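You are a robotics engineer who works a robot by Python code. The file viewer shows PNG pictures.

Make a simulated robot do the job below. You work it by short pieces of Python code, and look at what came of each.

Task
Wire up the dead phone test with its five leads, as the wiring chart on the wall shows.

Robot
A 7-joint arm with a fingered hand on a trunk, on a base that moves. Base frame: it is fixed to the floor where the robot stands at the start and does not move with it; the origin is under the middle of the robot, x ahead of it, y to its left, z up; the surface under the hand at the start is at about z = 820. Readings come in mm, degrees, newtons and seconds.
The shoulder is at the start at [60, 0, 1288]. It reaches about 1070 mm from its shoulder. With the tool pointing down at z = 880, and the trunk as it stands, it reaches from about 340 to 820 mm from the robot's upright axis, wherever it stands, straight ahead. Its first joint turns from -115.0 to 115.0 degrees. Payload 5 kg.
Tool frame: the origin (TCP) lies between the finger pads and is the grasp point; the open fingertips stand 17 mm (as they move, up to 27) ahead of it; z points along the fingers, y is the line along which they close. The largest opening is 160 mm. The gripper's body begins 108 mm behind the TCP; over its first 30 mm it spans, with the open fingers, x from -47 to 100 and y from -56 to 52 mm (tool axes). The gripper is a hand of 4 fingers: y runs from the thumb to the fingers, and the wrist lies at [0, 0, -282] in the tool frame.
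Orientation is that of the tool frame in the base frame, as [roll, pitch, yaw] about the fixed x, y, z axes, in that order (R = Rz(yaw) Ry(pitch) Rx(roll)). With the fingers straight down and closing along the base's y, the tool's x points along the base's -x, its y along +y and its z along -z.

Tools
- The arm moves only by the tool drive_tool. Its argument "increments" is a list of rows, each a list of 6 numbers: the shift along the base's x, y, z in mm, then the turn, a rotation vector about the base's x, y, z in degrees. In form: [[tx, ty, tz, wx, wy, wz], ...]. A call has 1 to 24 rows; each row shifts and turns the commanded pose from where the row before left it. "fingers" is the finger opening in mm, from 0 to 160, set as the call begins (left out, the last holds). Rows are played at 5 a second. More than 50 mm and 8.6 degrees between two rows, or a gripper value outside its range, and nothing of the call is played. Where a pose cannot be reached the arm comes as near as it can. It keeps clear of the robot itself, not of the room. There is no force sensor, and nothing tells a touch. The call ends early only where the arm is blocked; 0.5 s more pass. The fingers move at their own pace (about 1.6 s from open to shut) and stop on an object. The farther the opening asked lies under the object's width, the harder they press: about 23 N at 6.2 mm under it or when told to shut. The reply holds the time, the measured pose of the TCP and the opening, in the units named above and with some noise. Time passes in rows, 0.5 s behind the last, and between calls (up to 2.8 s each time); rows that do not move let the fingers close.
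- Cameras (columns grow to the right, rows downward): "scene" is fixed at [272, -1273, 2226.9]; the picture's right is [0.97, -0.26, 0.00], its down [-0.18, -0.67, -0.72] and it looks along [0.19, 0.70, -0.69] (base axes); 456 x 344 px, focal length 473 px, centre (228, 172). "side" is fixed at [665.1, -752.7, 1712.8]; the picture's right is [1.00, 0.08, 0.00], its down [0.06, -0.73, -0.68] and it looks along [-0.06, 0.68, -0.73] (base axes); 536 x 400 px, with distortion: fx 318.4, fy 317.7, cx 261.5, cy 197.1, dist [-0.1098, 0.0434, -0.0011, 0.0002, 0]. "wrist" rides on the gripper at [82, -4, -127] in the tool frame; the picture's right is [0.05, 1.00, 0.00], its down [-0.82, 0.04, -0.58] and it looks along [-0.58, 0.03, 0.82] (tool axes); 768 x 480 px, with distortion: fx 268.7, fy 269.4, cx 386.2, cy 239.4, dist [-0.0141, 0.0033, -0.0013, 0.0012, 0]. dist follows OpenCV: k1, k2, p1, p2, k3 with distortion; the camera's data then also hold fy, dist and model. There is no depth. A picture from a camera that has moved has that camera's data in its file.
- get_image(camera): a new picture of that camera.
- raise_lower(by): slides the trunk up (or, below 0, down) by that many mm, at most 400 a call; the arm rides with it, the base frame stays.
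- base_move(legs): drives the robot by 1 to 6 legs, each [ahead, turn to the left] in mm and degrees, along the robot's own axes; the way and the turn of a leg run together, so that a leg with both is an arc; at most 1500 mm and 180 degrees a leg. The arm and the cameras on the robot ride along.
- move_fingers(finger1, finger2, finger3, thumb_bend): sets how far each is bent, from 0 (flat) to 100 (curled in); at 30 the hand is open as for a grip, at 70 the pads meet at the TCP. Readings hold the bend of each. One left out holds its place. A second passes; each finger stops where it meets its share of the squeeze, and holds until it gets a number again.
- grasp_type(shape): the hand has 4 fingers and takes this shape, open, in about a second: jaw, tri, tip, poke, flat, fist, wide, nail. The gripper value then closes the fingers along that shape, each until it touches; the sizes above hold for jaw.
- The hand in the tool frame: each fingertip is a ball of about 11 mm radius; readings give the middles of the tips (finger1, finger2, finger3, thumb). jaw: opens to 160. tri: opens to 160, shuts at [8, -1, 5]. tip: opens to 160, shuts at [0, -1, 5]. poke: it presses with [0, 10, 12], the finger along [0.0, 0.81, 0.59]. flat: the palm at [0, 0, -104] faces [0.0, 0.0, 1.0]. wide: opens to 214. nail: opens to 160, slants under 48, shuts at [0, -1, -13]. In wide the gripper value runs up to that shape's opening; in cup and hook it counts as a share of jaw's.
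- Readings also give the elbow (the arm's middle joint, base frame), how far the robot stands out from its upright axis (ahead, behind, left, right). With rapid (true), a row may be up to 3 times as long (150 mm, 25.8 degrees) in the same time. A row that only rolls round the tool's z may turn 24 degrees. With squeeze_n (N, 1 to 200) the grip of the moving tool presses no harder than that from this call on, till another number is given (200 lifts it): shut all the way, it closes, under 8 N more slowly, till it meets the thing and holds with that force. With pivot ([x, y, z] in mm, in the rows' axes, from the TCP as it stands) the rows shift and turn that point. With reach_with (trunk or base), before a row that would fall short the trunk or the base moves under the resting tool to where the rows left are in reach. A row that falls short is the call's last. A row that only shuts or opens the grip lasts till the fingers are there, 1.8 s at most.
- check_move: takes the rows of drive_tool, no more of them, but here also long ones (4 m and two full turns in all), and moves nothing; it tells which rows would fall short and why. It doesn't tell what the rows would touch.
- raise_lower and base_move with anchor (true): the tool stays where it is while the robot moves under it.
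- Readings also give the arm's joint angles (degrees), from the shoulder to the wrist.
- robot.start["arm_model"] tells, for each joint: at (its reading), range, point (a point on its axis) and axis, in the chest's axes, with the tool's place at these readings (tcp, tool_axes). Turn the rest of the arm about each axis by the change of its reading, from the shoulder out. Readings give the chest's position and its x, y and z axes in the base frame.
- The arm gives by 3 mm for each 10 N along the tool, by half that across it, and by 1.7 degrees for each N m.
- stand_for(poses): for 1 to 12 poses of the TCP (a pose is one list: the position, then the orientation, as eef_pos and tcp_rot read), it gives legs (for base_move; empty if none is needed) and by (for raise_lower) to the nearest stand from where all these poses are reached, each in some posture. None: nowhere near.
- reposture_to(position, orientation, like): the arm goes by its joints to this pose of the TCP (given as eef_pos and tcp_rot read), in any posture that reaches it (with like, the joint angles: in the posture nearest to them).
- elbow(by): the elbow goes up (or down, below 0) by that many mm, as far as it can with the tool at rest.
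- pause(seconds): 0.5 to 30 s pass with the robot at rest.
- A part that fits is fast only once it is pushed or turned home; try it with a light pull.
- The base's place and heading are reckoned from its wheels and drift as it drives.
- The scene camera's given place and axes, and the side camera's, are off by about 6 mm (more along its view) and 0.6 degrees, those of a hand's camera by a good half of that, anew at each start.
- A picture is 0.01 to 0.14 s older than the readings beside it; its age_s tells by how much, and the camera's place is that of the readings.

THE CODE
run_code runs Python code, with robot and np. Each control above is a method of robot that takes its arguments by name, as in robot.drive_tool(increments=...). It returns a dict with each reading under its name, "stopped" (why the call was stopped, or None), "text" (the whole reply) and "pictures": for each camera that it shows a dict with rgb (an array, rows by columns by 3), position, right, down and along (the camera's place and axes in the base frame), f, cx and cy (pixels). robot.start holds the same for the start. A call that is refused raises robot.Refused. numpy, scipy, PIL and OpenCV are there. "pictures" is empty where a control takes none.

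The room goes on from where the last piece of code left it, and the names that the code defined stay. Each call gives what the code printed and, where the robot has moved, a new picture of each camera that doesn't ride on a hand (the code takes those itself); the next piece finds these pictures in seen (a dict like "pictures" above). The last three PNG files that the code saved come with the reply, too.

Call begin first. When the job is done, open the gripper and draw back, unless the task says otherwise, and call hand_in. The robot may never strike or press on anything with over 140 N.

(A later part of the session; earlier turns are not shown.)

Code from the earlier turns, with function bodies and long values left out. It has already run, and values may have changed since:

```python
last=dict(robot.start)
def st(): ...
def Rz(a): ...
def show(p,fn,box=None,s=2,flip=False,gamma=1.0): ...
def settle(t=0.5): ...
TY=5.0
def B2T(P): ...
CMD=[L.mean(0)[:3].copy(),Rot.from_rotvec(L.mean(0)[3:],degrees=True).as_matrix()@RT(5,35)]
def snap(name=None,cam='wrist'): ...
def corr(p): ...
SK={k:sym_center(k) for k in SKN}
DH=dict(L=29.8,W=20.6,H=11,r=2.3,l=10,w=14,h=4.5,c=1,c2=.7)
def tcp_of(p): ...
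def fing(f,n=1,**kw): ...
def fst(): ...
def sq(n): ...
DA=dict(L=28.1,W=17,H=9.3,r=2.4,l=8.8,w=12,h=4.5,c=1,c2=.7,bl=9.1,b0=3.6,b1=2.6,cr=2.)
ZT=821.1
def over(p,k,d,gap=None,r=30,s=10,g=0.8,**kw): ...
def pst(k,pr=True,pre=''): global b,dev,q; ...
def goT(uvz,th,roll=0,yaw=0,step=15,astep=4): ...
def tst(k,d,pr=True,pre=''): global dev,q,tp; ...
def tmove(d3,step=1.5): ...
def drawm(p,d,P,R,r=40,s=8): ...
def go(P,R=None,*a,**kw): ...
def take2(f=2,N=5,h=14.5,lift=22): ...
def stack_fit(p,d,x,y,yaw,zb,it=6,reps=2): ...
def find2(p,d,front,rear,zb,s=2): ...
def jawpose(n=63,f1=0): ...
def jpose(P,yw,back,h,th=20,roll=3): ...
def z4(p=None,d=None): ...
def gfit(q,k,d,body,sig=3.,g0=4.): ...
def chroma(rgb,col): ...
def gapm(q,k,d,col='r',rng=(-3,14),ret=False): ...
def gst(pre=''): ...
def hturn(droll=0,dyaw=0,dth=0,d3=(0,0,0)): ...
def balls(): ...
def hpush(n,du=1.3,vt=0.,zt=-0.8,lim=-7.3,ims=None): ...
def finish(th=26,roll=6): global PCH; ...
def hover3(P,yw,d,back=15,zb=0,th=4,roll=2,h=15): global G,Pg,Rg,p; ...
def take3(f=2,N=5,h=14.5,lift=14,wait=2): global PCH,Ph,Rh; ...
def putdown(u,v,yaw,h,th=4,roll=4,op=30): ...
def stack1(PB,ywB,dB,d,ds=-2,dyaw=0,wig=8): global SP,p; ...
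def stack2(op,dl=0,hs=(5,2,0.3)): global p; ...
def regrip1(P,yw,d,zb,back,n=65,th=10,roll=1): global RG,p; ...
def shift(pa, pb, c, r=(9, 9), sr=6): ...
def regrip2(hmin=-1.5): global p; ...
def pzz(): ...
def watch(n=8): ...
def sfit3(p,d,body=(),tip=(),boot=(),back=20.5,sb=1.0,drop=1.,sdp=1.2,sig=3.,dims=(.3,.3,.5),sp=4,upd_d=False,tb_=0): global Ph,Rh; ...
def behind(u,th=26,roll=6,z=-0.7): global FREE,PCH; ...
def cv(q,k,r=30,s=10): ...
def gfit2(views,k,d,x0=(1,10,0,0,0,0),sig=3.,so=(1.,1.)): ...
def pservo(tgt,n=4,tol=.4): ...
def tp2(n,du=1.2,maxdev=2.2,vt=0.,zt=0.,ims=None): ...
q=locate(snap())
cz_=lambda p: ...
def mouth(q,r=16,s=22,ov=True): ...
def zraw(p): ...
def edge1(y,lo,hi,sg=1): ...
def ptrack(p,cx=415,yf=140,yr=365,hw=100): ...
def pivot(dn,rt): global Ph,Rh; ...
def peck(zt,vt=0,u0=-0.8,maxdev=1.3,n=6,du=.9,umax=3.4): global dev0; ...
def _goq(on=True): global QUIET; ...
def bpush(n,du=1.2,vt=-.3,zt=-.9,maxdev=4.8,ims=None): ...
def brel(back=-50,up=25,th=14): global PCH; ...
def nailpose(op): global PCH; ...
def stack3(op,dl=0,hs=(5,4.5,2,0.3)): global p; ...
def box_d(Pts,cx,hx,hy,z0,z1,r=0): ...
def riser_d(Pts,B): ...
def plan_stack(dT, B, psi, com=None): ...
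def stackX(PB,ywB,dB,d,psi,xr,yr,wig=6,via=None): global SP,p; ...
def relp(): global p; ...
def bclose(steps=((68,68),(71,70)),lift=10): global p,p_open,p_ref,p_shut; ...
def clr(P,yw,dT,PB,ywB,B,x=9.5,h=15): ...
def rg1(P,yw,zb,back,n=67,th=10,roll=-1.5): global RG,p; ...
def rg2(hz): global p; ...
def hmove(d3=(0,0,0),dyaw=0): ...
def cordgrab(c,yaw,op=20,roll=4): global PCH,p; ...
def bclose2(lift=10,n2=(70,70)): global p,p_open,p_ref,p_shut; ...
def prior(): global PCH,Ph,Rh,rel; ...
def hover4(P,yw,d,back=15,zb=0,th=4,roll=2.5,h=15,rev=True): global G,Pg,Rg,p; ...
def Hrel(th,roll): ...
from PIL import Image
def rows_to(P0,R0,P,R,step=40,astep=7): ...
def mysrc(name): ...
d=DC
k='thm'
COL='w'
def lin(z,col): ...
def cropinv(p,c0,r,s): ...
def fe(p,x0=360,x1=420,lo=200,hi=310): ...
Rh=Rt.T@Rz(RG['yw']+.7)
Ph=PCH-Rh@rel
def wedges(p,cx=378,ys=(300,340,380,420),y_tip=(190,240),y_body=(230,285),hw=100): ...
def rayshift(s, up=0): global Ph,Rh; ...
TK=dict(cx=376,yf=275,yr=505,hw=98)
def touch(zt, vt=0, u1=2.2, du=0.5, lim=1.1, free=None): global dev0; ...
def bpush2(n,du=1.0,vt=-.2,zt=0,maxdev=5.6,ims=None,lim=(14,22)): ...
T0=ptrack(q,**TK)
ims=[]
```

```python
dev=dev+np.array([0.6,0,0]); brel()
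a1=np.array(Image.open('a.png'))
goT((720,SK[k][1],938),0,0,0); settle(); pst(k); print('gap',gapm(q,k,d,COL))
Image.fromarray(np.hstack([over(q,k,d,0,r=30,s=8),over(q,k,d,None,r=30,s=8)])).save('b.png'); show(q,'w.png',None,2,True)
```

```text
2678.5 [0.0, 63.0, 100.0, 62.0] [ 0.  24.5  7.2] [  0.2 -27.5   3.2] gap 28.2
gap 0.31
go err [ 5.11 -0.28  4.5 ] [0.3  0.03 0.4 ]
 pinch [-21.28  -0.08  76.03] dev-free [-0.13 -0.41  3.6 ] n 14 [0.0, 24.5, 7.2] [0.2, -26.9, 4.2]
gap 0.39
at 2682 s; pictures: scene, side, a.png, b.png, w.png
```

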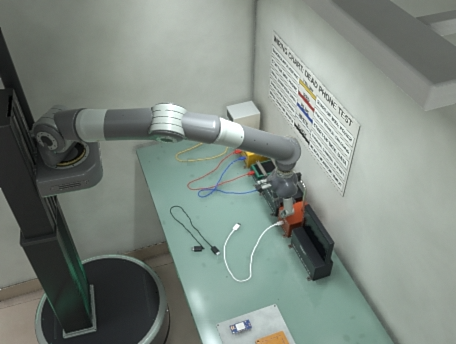

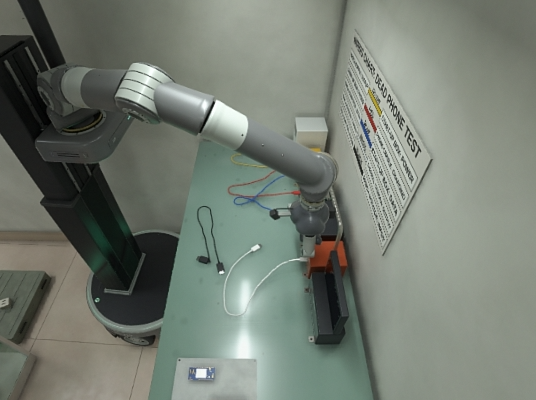

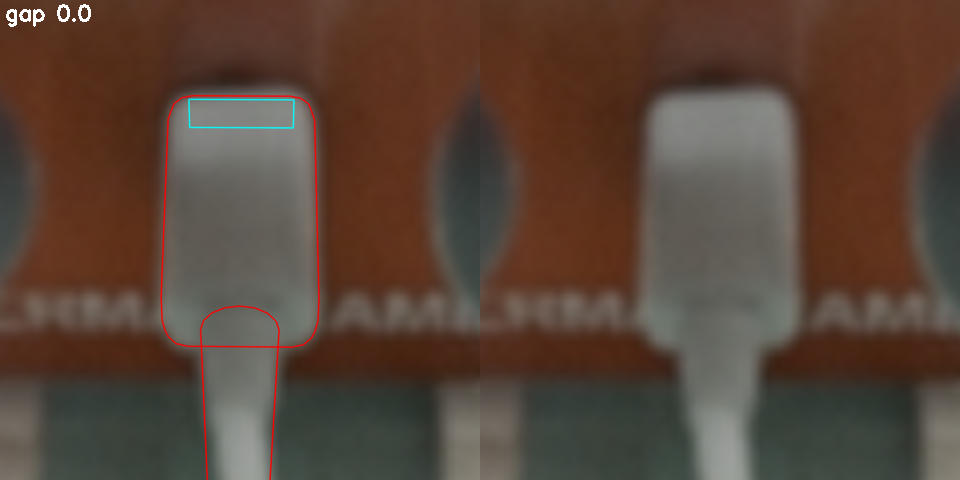

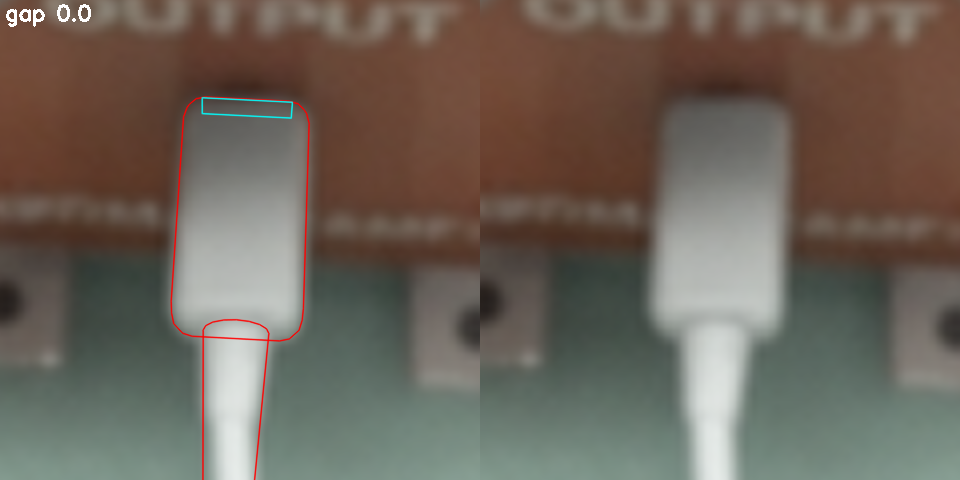

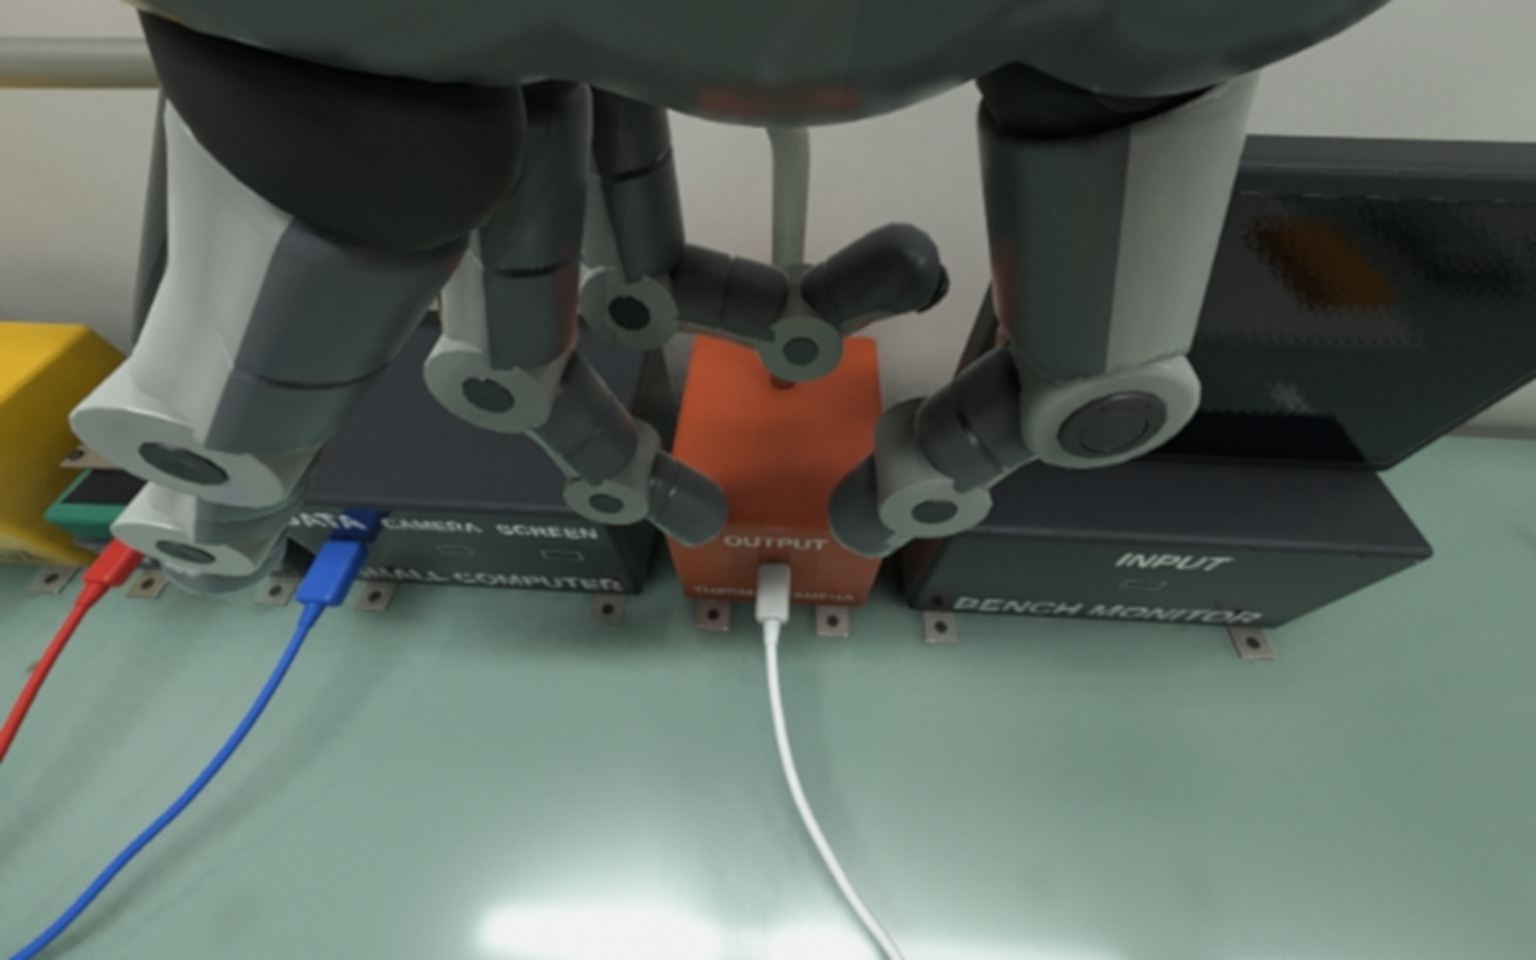

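```python
d=DA; k='cam'; ZC=np.array([378,236])
goT((640,-260,935),4,2.5,10,step=15); nailpose(25); goT((560,-230,900),4,2.5,35,step=15); settle()
p=corr(snap()); show(p,'w.png',None,2,True); st()
```

```text
z [664.3, -203.2, 944.6] w 25.1 [2.0, 69.0, 1.0, 54.0] [[29.8, 121.5, -12.6], [-1.4, 23.2, -11.6], [-30.1, 125.3, -14.5], [0.0, -24.9, -13.8]]
t 2691.7 pos [583.1, -178.4, 890.5] rot [177.1, 4.0, -140.1] w 25.2 J [51.0, 61.7, 39.3, 98.7, -62.1, 45.7, -128.1] elb [301.3, -261.3, 1445.8] chest [0.6, -0.9, 1293.3]
at 2692 s; pictures: scene, side, w.png
```

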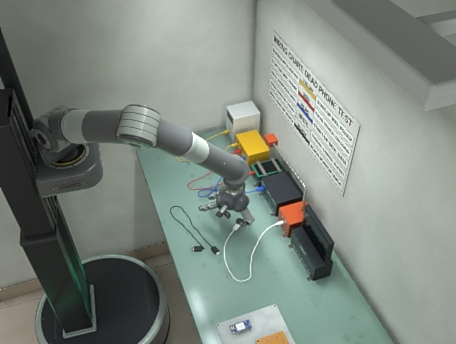

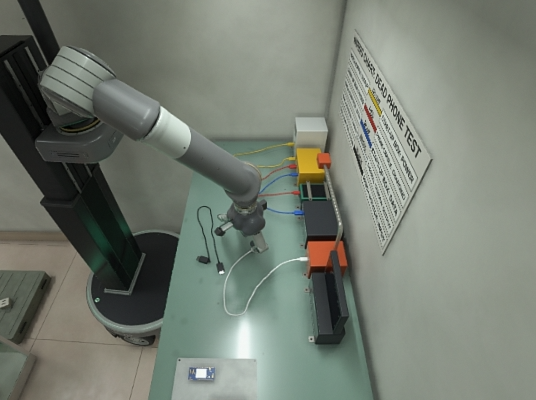

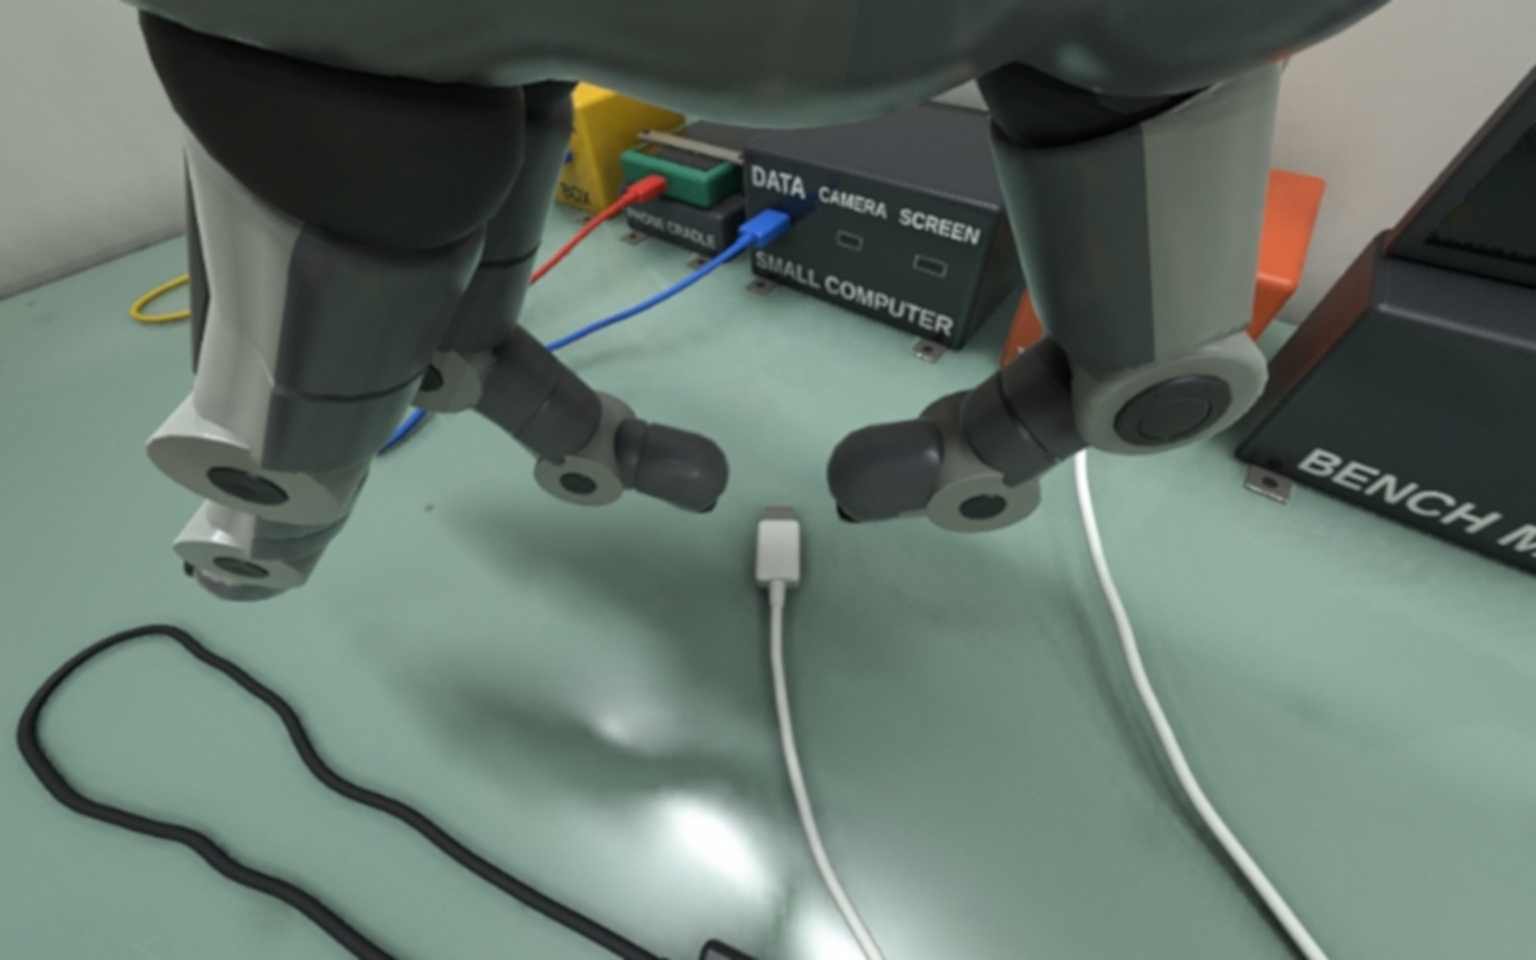

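```python
PA_,ywA_=find2(p,DA,(778,519),(777,579),0); print(np.array(B2T(PA_)).round(1),ywA_-TY)
goT((470,-300,905),4,2.5,35,step=20); settle(); p=corr(snap()); show(p,'w.png',None,2,True); st()
```

```text
click [ 608.7 -153.4  829.7] 41.0 len 27.6
plug [ 609.25 -153.1   825.2 ] yaw 40.6 e 3.2
[ 593.6 -205.6  825.2] 35.63677241780663
t 2693.9 pos [498.6, -255.3, 895.4] rot [177.1, 4.0, -140.1] w 25.2 J [63.8, 57.5, 38.3, 107.0, -61.6, 41.7, -135.5] elb [233.8, -293.6, 1475.8] chest [0.5, -1.0, 1293.3]
at 2694 s; pictures: scene, side, w.png
```

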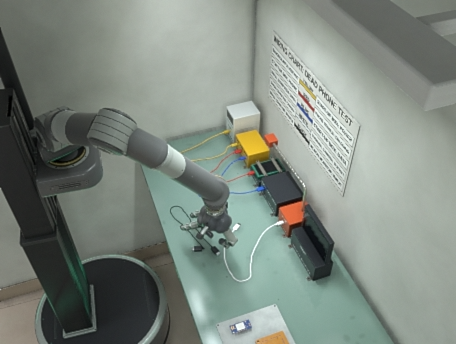

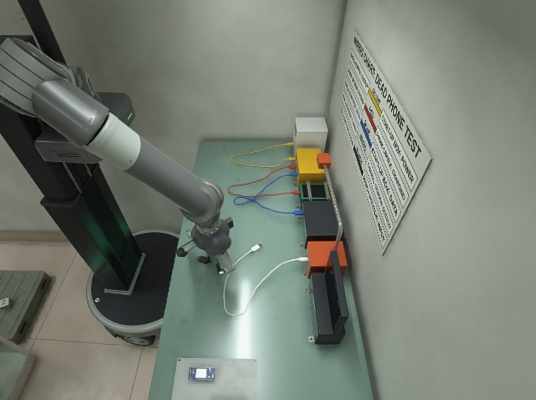

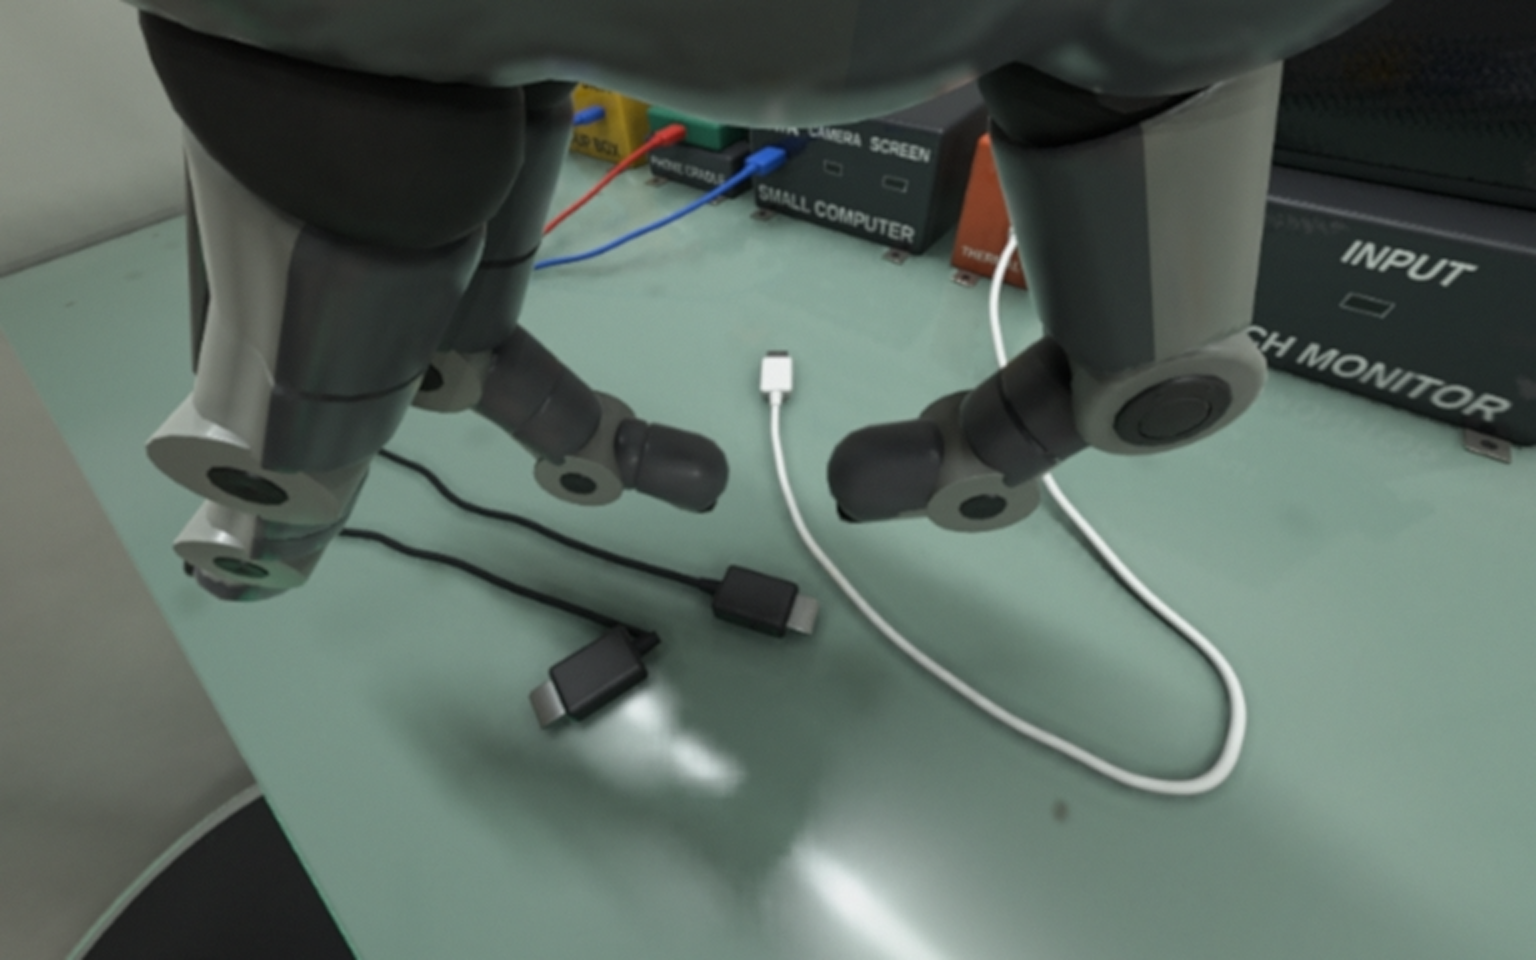

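```python
PB2,ywB2=find2(p,DH,(790,608),(722,590),0); PB1,ywB1=find2(p,DH,(565,698),(632,652),0)
print('P2',np.array(B2T(PB2)).round(1),ywB2-TY,'P1',np.array(B2T(PB1)).round(1),ywB1-TY)
Image.fromarray(np.hstack([drawm(p,DH,PB2,Rz(ywB2),r=40,s=6),drawm(p,DH,PB1,Rz(ywB1),r=40,s=6)])).save('a.png')
for psi in (90,100,110,120): print(psi,plan_stack(DA,DH,psi))
print(DH,DA)
```

```text
click [ 499.8 -260.4  832.1] -64.4 len 27.1
plug [ 500.12 -259.03  826.4 ] yaw -67.0 e 3.3
click [ 421.4 -223.4  832.1] 170.2 len 26.0
plug [ 422.88 -219.62  826.4 ] yaw 167.6 e 5.1
P2 [ 475.6 -301.6  826.4] -72.00315438429725 P1 [ 402.1 -255.6  826.4] 162.55628820893932
90 (np.float64(7.215), np.float64(-10.0), np.float64(-15.0), np.float64(2.8), np.float64(7.2))
100 (np.float64(7.003599883164876), np.float64(-6.5), np.float64(-15.0), np.float64(2.8), np.float64(7.0))
110 (np.float64(5.875822818235918), np.float64(-3.5), np.float64(-15.5), np.float64(2.0), np.float64(5.9))
120 (np.float64(4.850743493660467), np.float64(0.5), np.float64(-15.5), np.float64(1.3), np.float64(4.9))
{'L': 29.8, 'W': 20.6, 'H': 11, 'r': 2.3, 'l': 10, 'w': 14, 'h': 4.5, 'c': 1, 'c2': 0.7, 'bl': 9.1, 'b0': 3.6, 'b1': 2.6, 'cr': 2.0} {'L': np.float64(27.83), 'W': np.float64(16.08), 'H': np.float64(8.6), 'r': 2.2, 'l': 8.8, 'w': 12, 'h': 4.5, 'c': 1, 'c2': 0.7, 'bl': 9.1, 'b0': 3.6, 'b1': 2.6, 'cr': 2.0}
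at 2694 s; pictures: a.png
```

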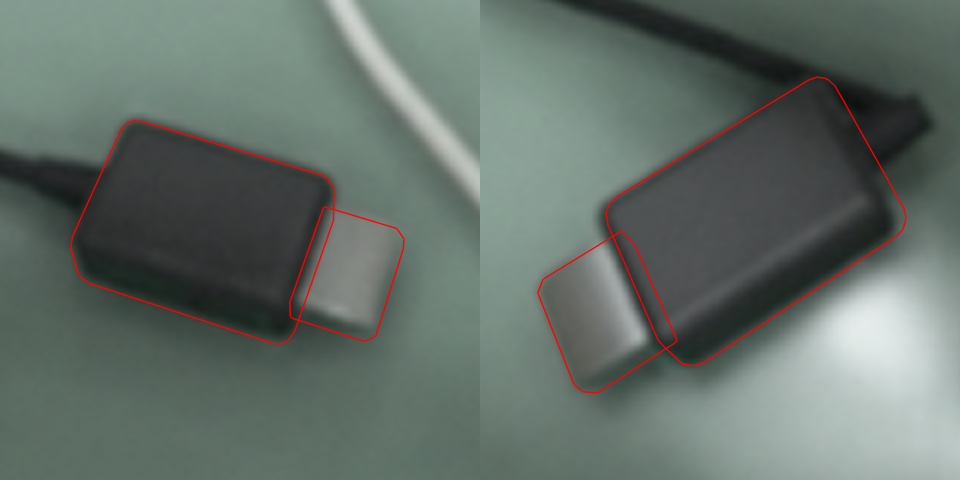

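```python
hover4(PA_,ywA_,DA,14,0,roll=2.5,rev=False)
take3(2,5,14.5); Ph-=Rh[:,0]*0.5
```

```text
seen [ 594.  -205.   825.2] 35.5 e 5.9 shift [0.4 0.7 0. ] off [3.  2.2 3.4]
t 2697.4 pos [599.9, -161.2, 837.8] rot [177.3, 3.6, -139.1] w 25.2 J [46.0, 68.1, 36.5, 93.4, -64.5, 43.8, -125.4] elb [336.7, -248.0, 1405.2] chest [0.5, -1.0, 1293.6]
tips [array([ 487., -133.,  854.]), array([ 570., -194.,  851.]), array([533., -95., 860.]), array([ 597., -234.,  850.])]
go err [5.86 1.56 3.01] [-0.11  0.43  0.63]
go err [5.56 2.16 3.11] [-0.11  0.43  0.63]
dz 3.1 h 15.3
w 9.3 [12.0, 73.0, 11.0, 58.0]
w 8.3
go err [5.36 2.26 4.01] [-0.1   0.57  0.53]
  z [601.4, -161.0, 838.1] w 8.3 [23.0, 73.0, 22.0, 58.0] [[29.6, 100.1, 2.4], [0.4, 14.6, -11.5], [-30.0, 100.3, 2.0], [-0.5, -18.7, -13.8]]
at 2708 s; pictures: scene, side, b.png, a.png
```

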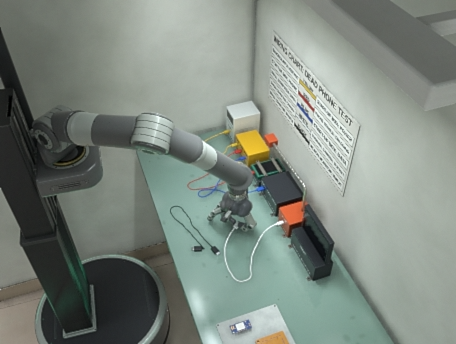

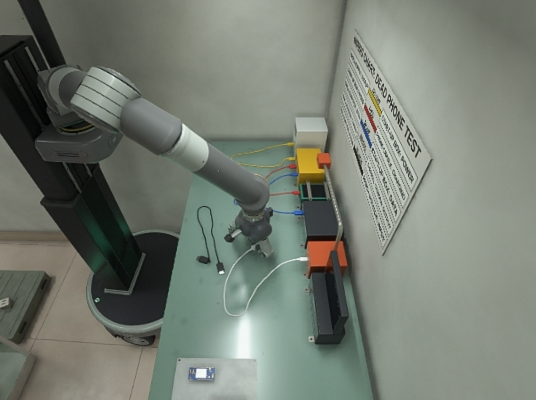

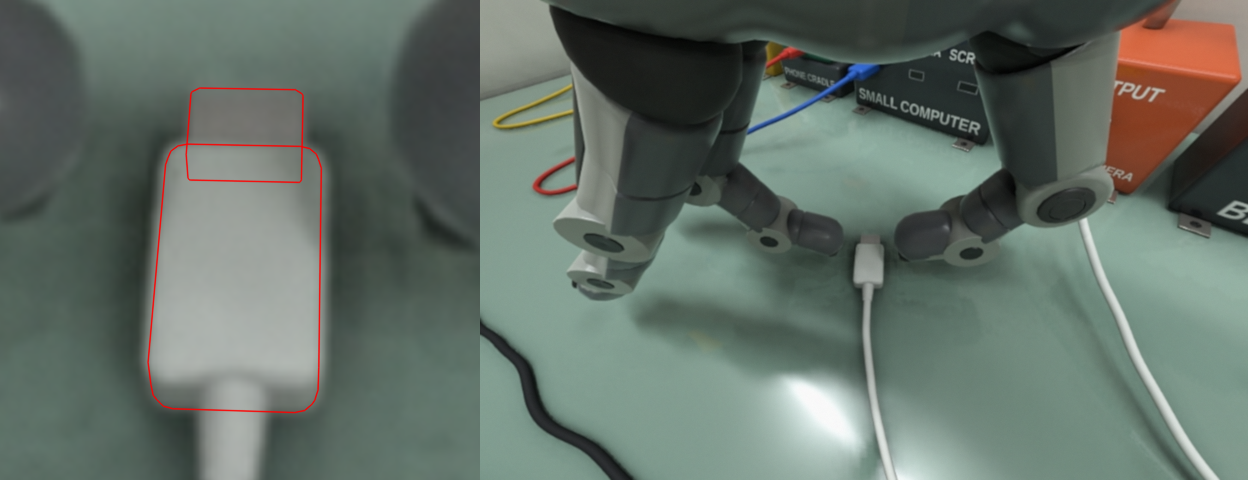

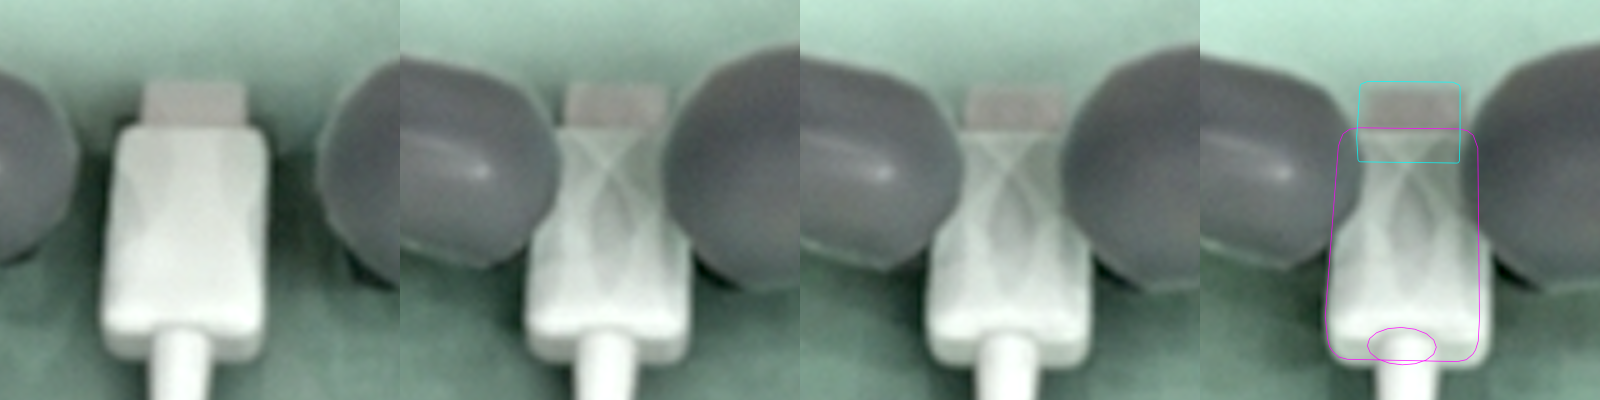

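```python
Ph+=Rh@np.array([0.2,-.7,0])
p=corr(snap()); off=(tcp_of(p)[0]+np.array(last['eef_pos']))/2-CMD[0]; print(off); CMD[0]=CMD[0]+off
goT((580,-215,890),4,2.5,35,step=8); goT((500,-250,900),4,2.5,38,step=10); goT((430,-315,890),4,2.5,40,step=10); goT((412,-345,858),4,2.5,42,step=8); settle()
p=corr(snap()); show(p,'w.png',None,2,True); st(); fst()
```

```text
[4.42 2.24 3.65]
t 2716.3 pos [441.4, -306.8, 844.8] rot [177.3, 3.8, -132.7] w 8.3 J [69.7, 62.1, 34.3, 106.8, -66.0, 37.7, -145.8] elb [204.9, -325.7, 1443.4] chest [0.5, -1.0, 1293.0]
  z [441.4, -306.8, 844.8] w 8.3 [23.0, 73.0, 22.0, 58.0] [[29.6, 100.1, 2.4], [0.4, 14.6, -11.5], [-30.0, 100.3, 2.0], [-0.5, -18.7, -13.8]]
at 2716 s; pictures: scene, side, w.png
```

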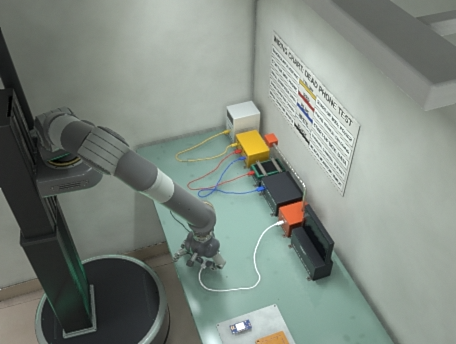

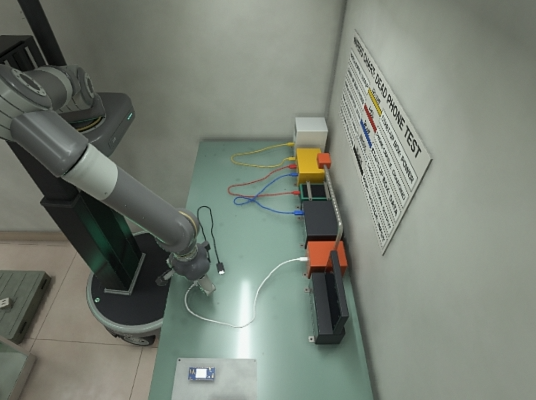

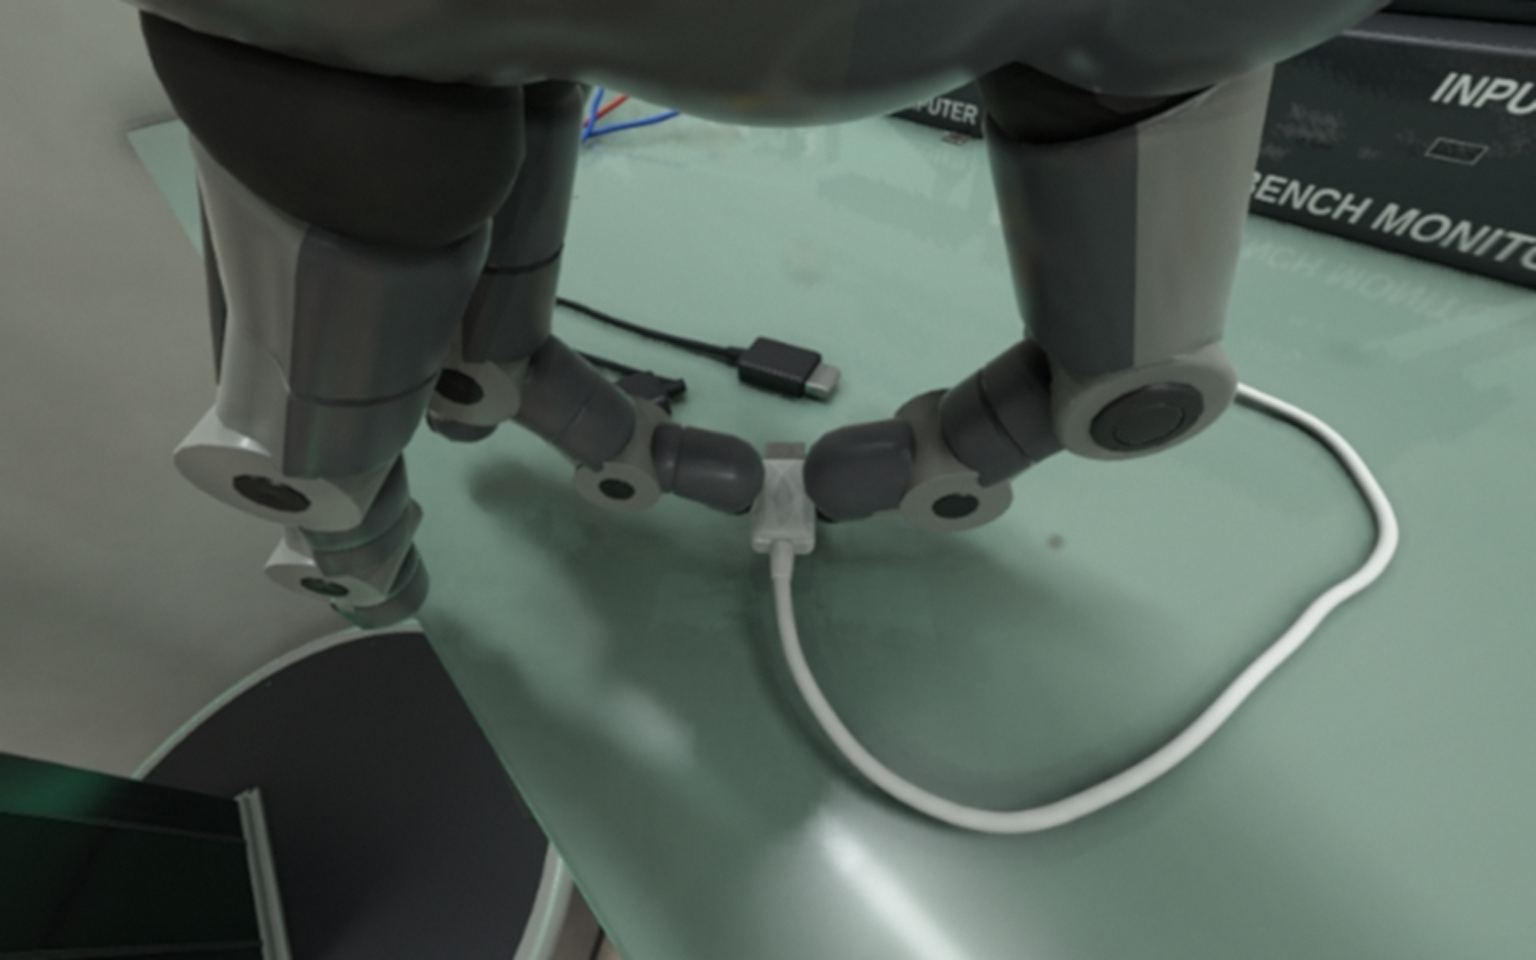

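```python
PB2,ywB2,e=stack_fit(p,DH,PB2[0],PB2[1],ywB2,0); print(np.array(B2T(PB2)).round(1),ywB2-TY,e)
psi=45-(ywB2-TY); ps=plan_stack(DA,DH,psi); print(psi,ps)
stackX(PB2,ywB2,DH,DA,psi,ps[1]-1.0,ps[2],wig=0); show(p,'w.png',None,2,True); st()
```

```text
[ 475.7 -301.4  826.4] -71.67132737831717 4.945293109178449
116.67132737831717 (np.float64(5.234390147608323), np.float64(-0.5), np.float64(-15.5), np.float64(1.5), np.float64(5.2))
rel [-1.7  0.2 12.4]
 2719.9 [23.0, 73.0, 22.0, 58.0] [  0.4  14.6 -11.5] [ -0.5 -18.7 -13.8] gap 9.4
t 2719.9 pos [492.7, -251.2, 846.5] rot [177.2, 3.8, -130.2] w 8.3 J [62.0, 63.2, 36.0, 105.2, -67.2, 39.6, -140.6] elb [248.0, -305.6, 1440.4] chest [0.5, -1.1, 1293.0]
at 2720 s; pictures: scene, side, b.png, w.png
```

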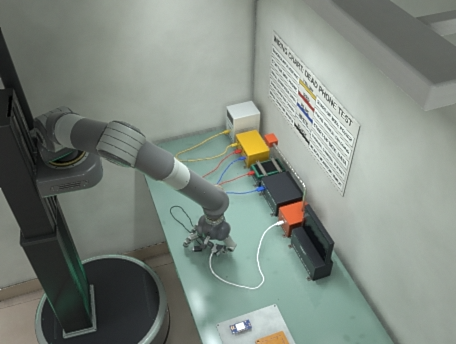

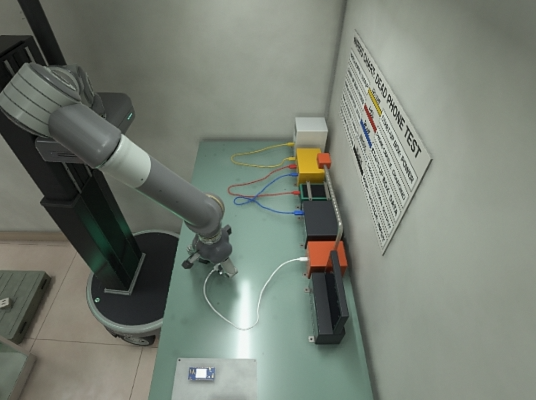

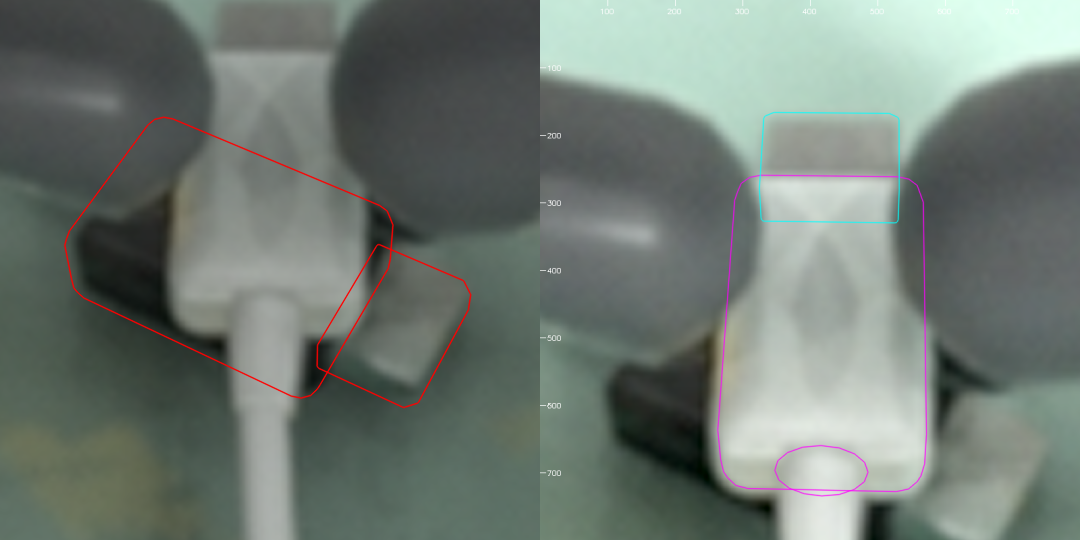

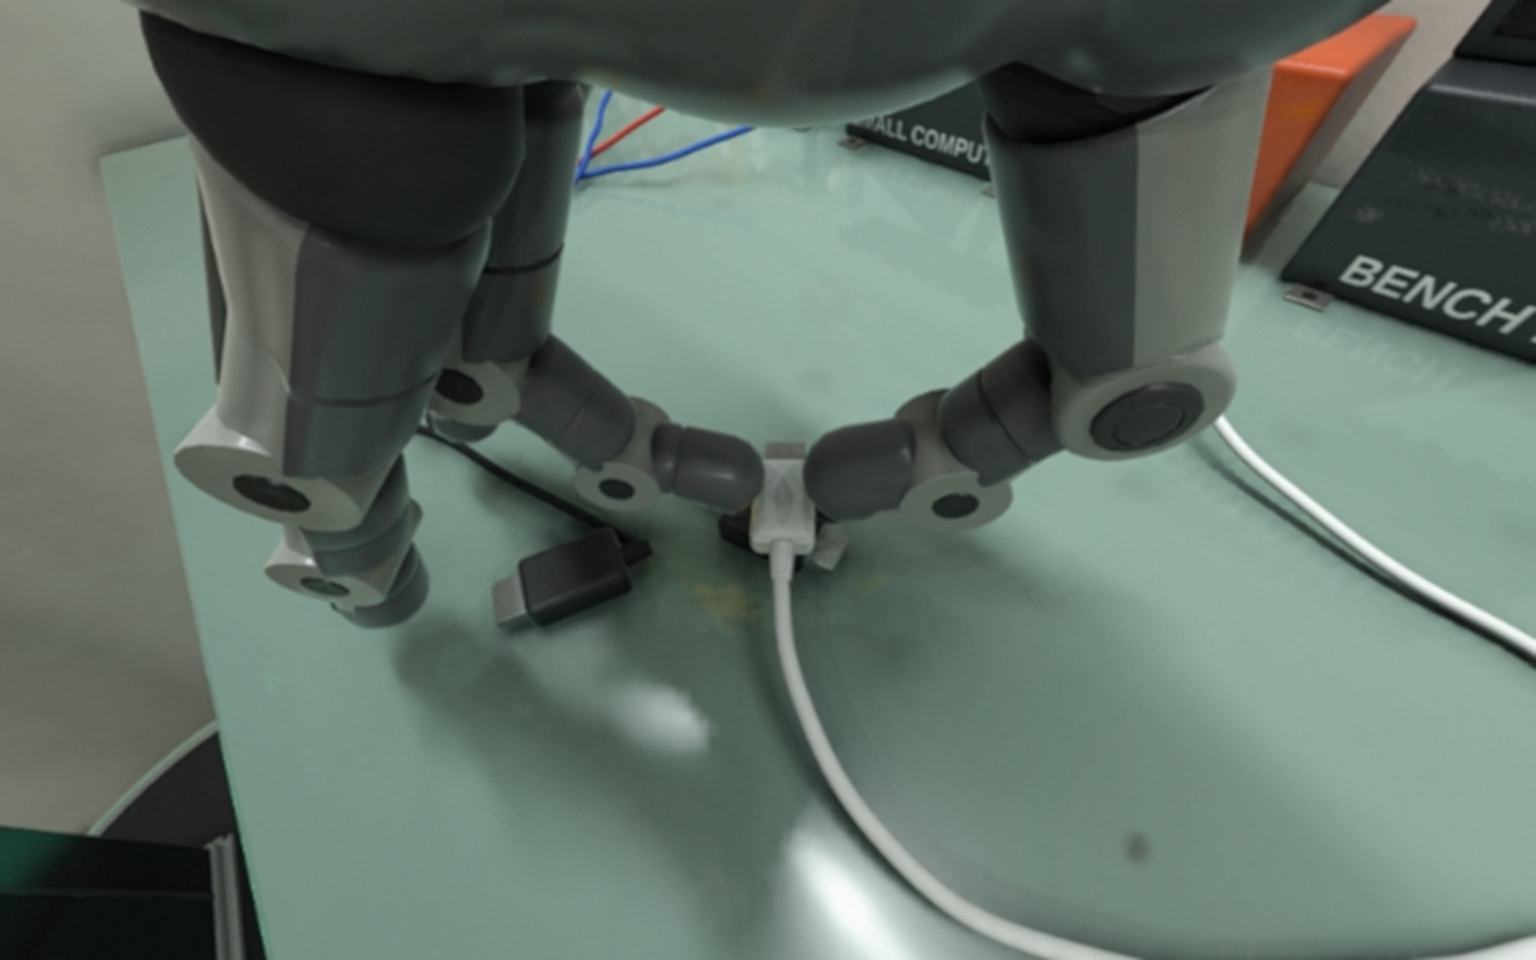

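```python
SP['Pw']=SP['Pw']+SP['Rw'][:,0]*2.0+SP['Rw'][:,1]*.5; PB2=PB2+SP['Rw'][:,0]*2.0
# wiggle: overshoot to the left-rear and clockwise so the cord settles to the left, then come back
P0_,R0_=CMD[0].copy(),CMD[1].copy()
go(P0_+SP['Rw']@np.array([18,0,4]),R0_,step=4); go(P0_+[0,0,0],R0_,step=4); settle()
stack3(14,hs=(6,2,0.6)); a1=np.array(Image.open('a.png'))
fing(26,n=5); settle(); p=corr(snap()); Image.fromarray(np.hstack([a1,z4(p)])).save('a.png'); show(p,'w.png',None,2,True)
```

```text
6 [-1.1  0.8  6.3] 8.3
2 [-0.5  0.6  1.5] 8.3
0.6 [-0.5  0.   1.4] 8.4
at 2731 s; pictures: scene, side, a.png, w.png
```

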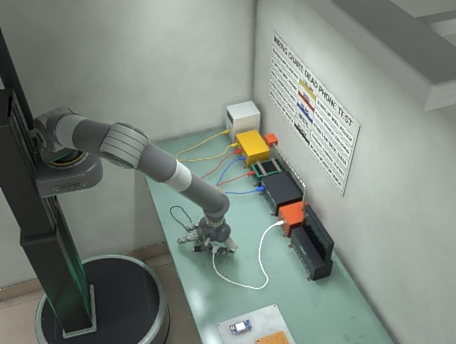

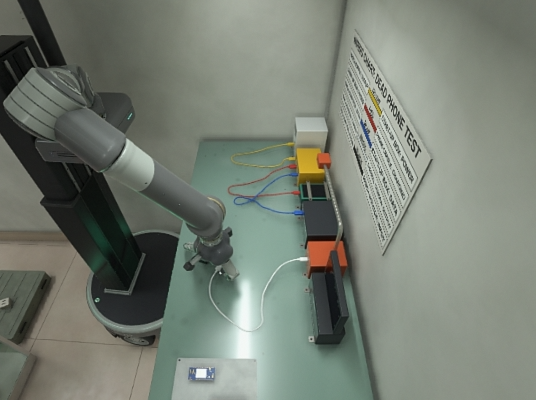

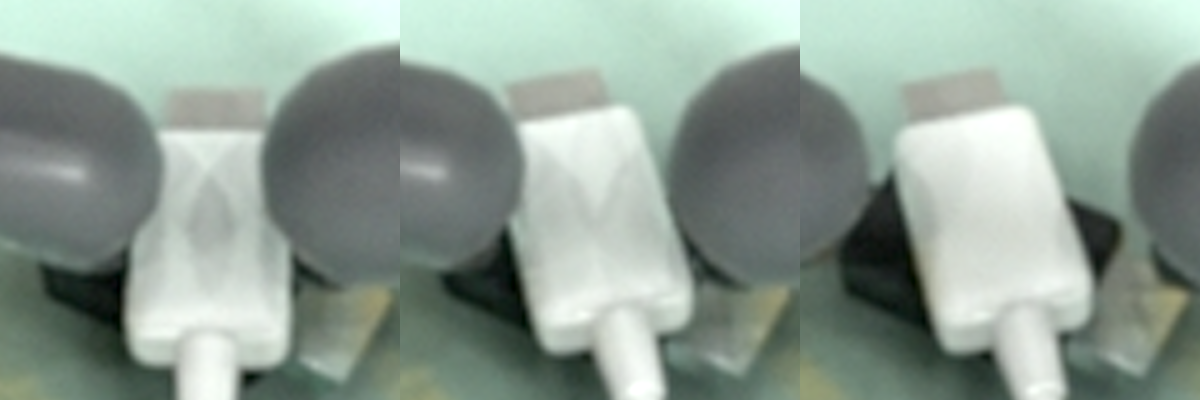

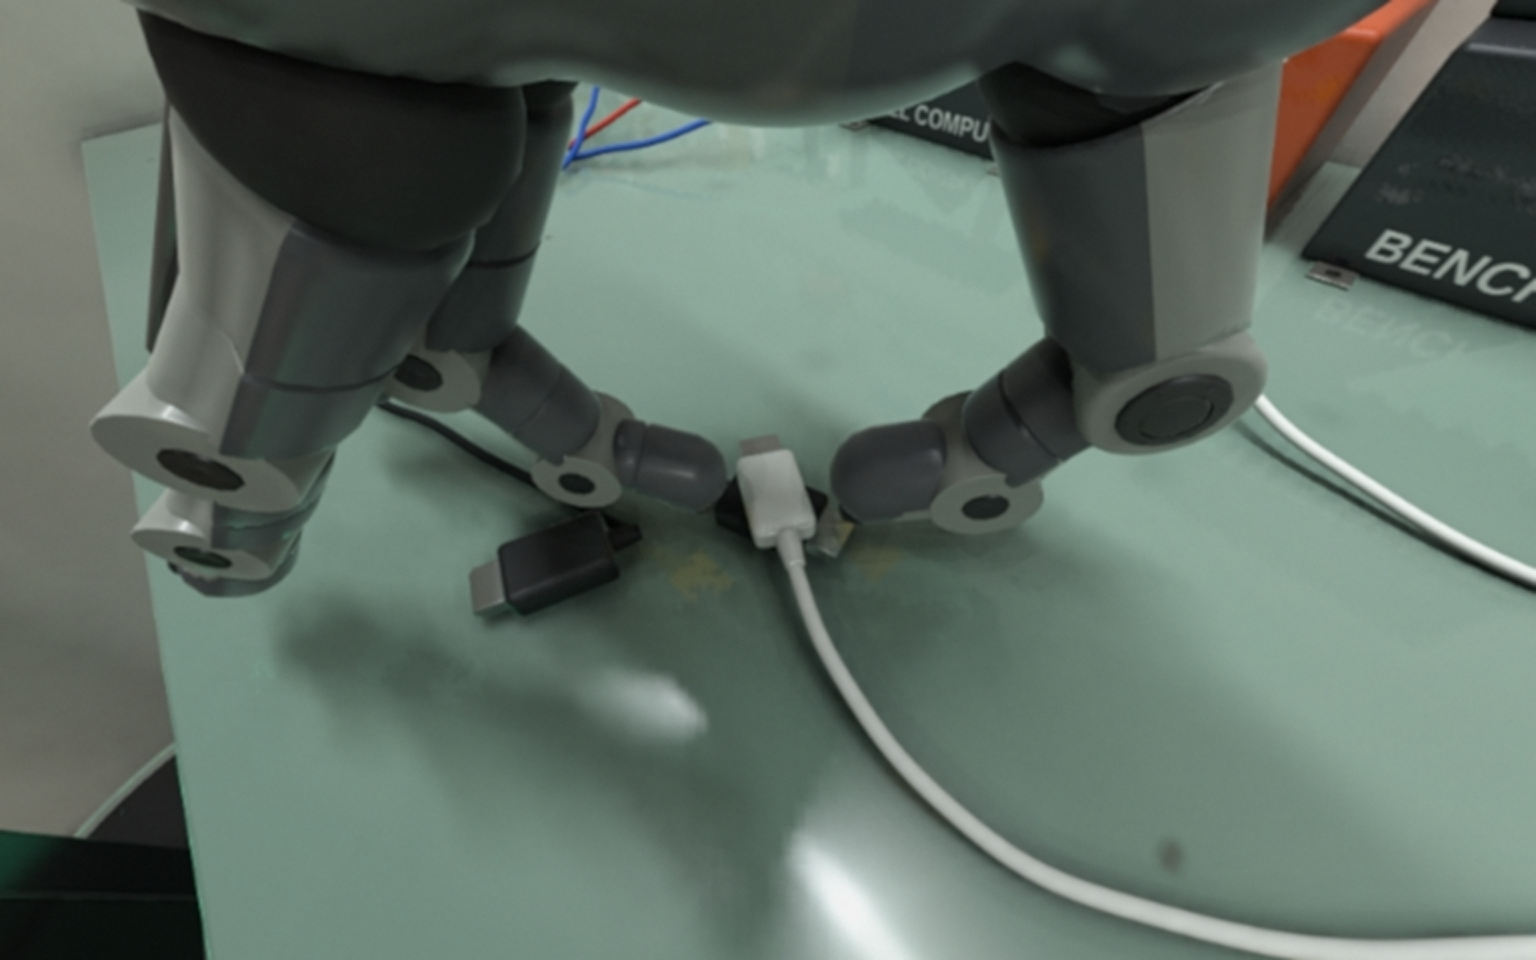

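```python
P,yw=find2(p,DA,(764,453),(787,528),10.8)
go(CMD[0]+[0,0,25],CMD[1],step=6); sq(200); settle(); p=corr(snap())
P,yw,e=stack_fit(p,DA,P[0],P[1],yw,10.8); print(np.array(B2T(P)).round(1),yw-TY,e)
PBn,ywBn,e=stack_fit(p,DH,PB2[0],PB2[1],ywB2,0); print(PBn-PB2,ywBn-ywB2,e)
Image.fromarray(np.hstack([drawm(p,DA,P,Rz(yw),r=36,s=8),drawm(p,DH,PB2,Rz(ywB2),r=36,s=8)])).save('a.png')
print(mysrc('riser_d')[-1][1])
def clr(P,yw,d,PB,ywB,dB,hz=15.5,bk=9.5):
    Rw=Rz(yw); c=np.array([P[0],P[1],ZT+hz])-Rw[:,0]*(d['L']+bk); out=[]
    for s,R_ in ((1,11),(-1,13)):
        pts=np.array([c+Rw[:,1]*s*(R_+g)+[0,0,up] for g,up in ((0,0),(4,0),(8,0),(18,8),(28,17))])
        loc=(pts-np.array([PB[0],PB[1],ZT]))@Rz(ywB)
        out.append((riser_d(loc,dB)-R_).round(1))
    return out
print(clr(P,yw,DA,PB2,ywB2,DH)); print('rear in riser frame',(Rz(ywB2).T@(P-Rz(yw)[:,0]*DA['L']-PB2)).round(1),'psi',yw-ywB2)
```

```text
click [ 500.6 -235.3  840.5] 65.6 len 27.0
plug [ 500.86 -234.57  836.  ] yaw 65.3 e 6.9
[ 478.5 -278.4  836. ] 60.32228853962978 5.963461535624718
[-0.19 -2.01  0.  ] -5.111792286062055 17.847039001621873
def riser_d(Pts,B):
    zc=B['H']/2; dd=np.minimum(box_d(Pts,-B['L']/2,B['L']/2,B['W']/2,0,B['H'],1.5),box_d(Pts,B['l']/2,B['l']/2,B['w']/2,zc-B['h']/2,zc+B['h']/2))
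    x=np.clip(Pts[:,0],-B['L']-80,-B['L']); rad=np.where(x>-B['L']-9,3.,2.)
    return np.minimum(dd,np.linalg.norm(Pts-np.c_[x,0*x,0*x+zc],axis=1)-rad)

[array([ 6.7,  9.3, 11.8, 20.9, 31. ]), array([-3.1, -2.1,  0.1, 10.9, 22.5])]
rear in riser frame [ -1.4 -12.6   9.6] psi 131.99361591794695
at 2733 s; pictures: scene, side, a.png
```

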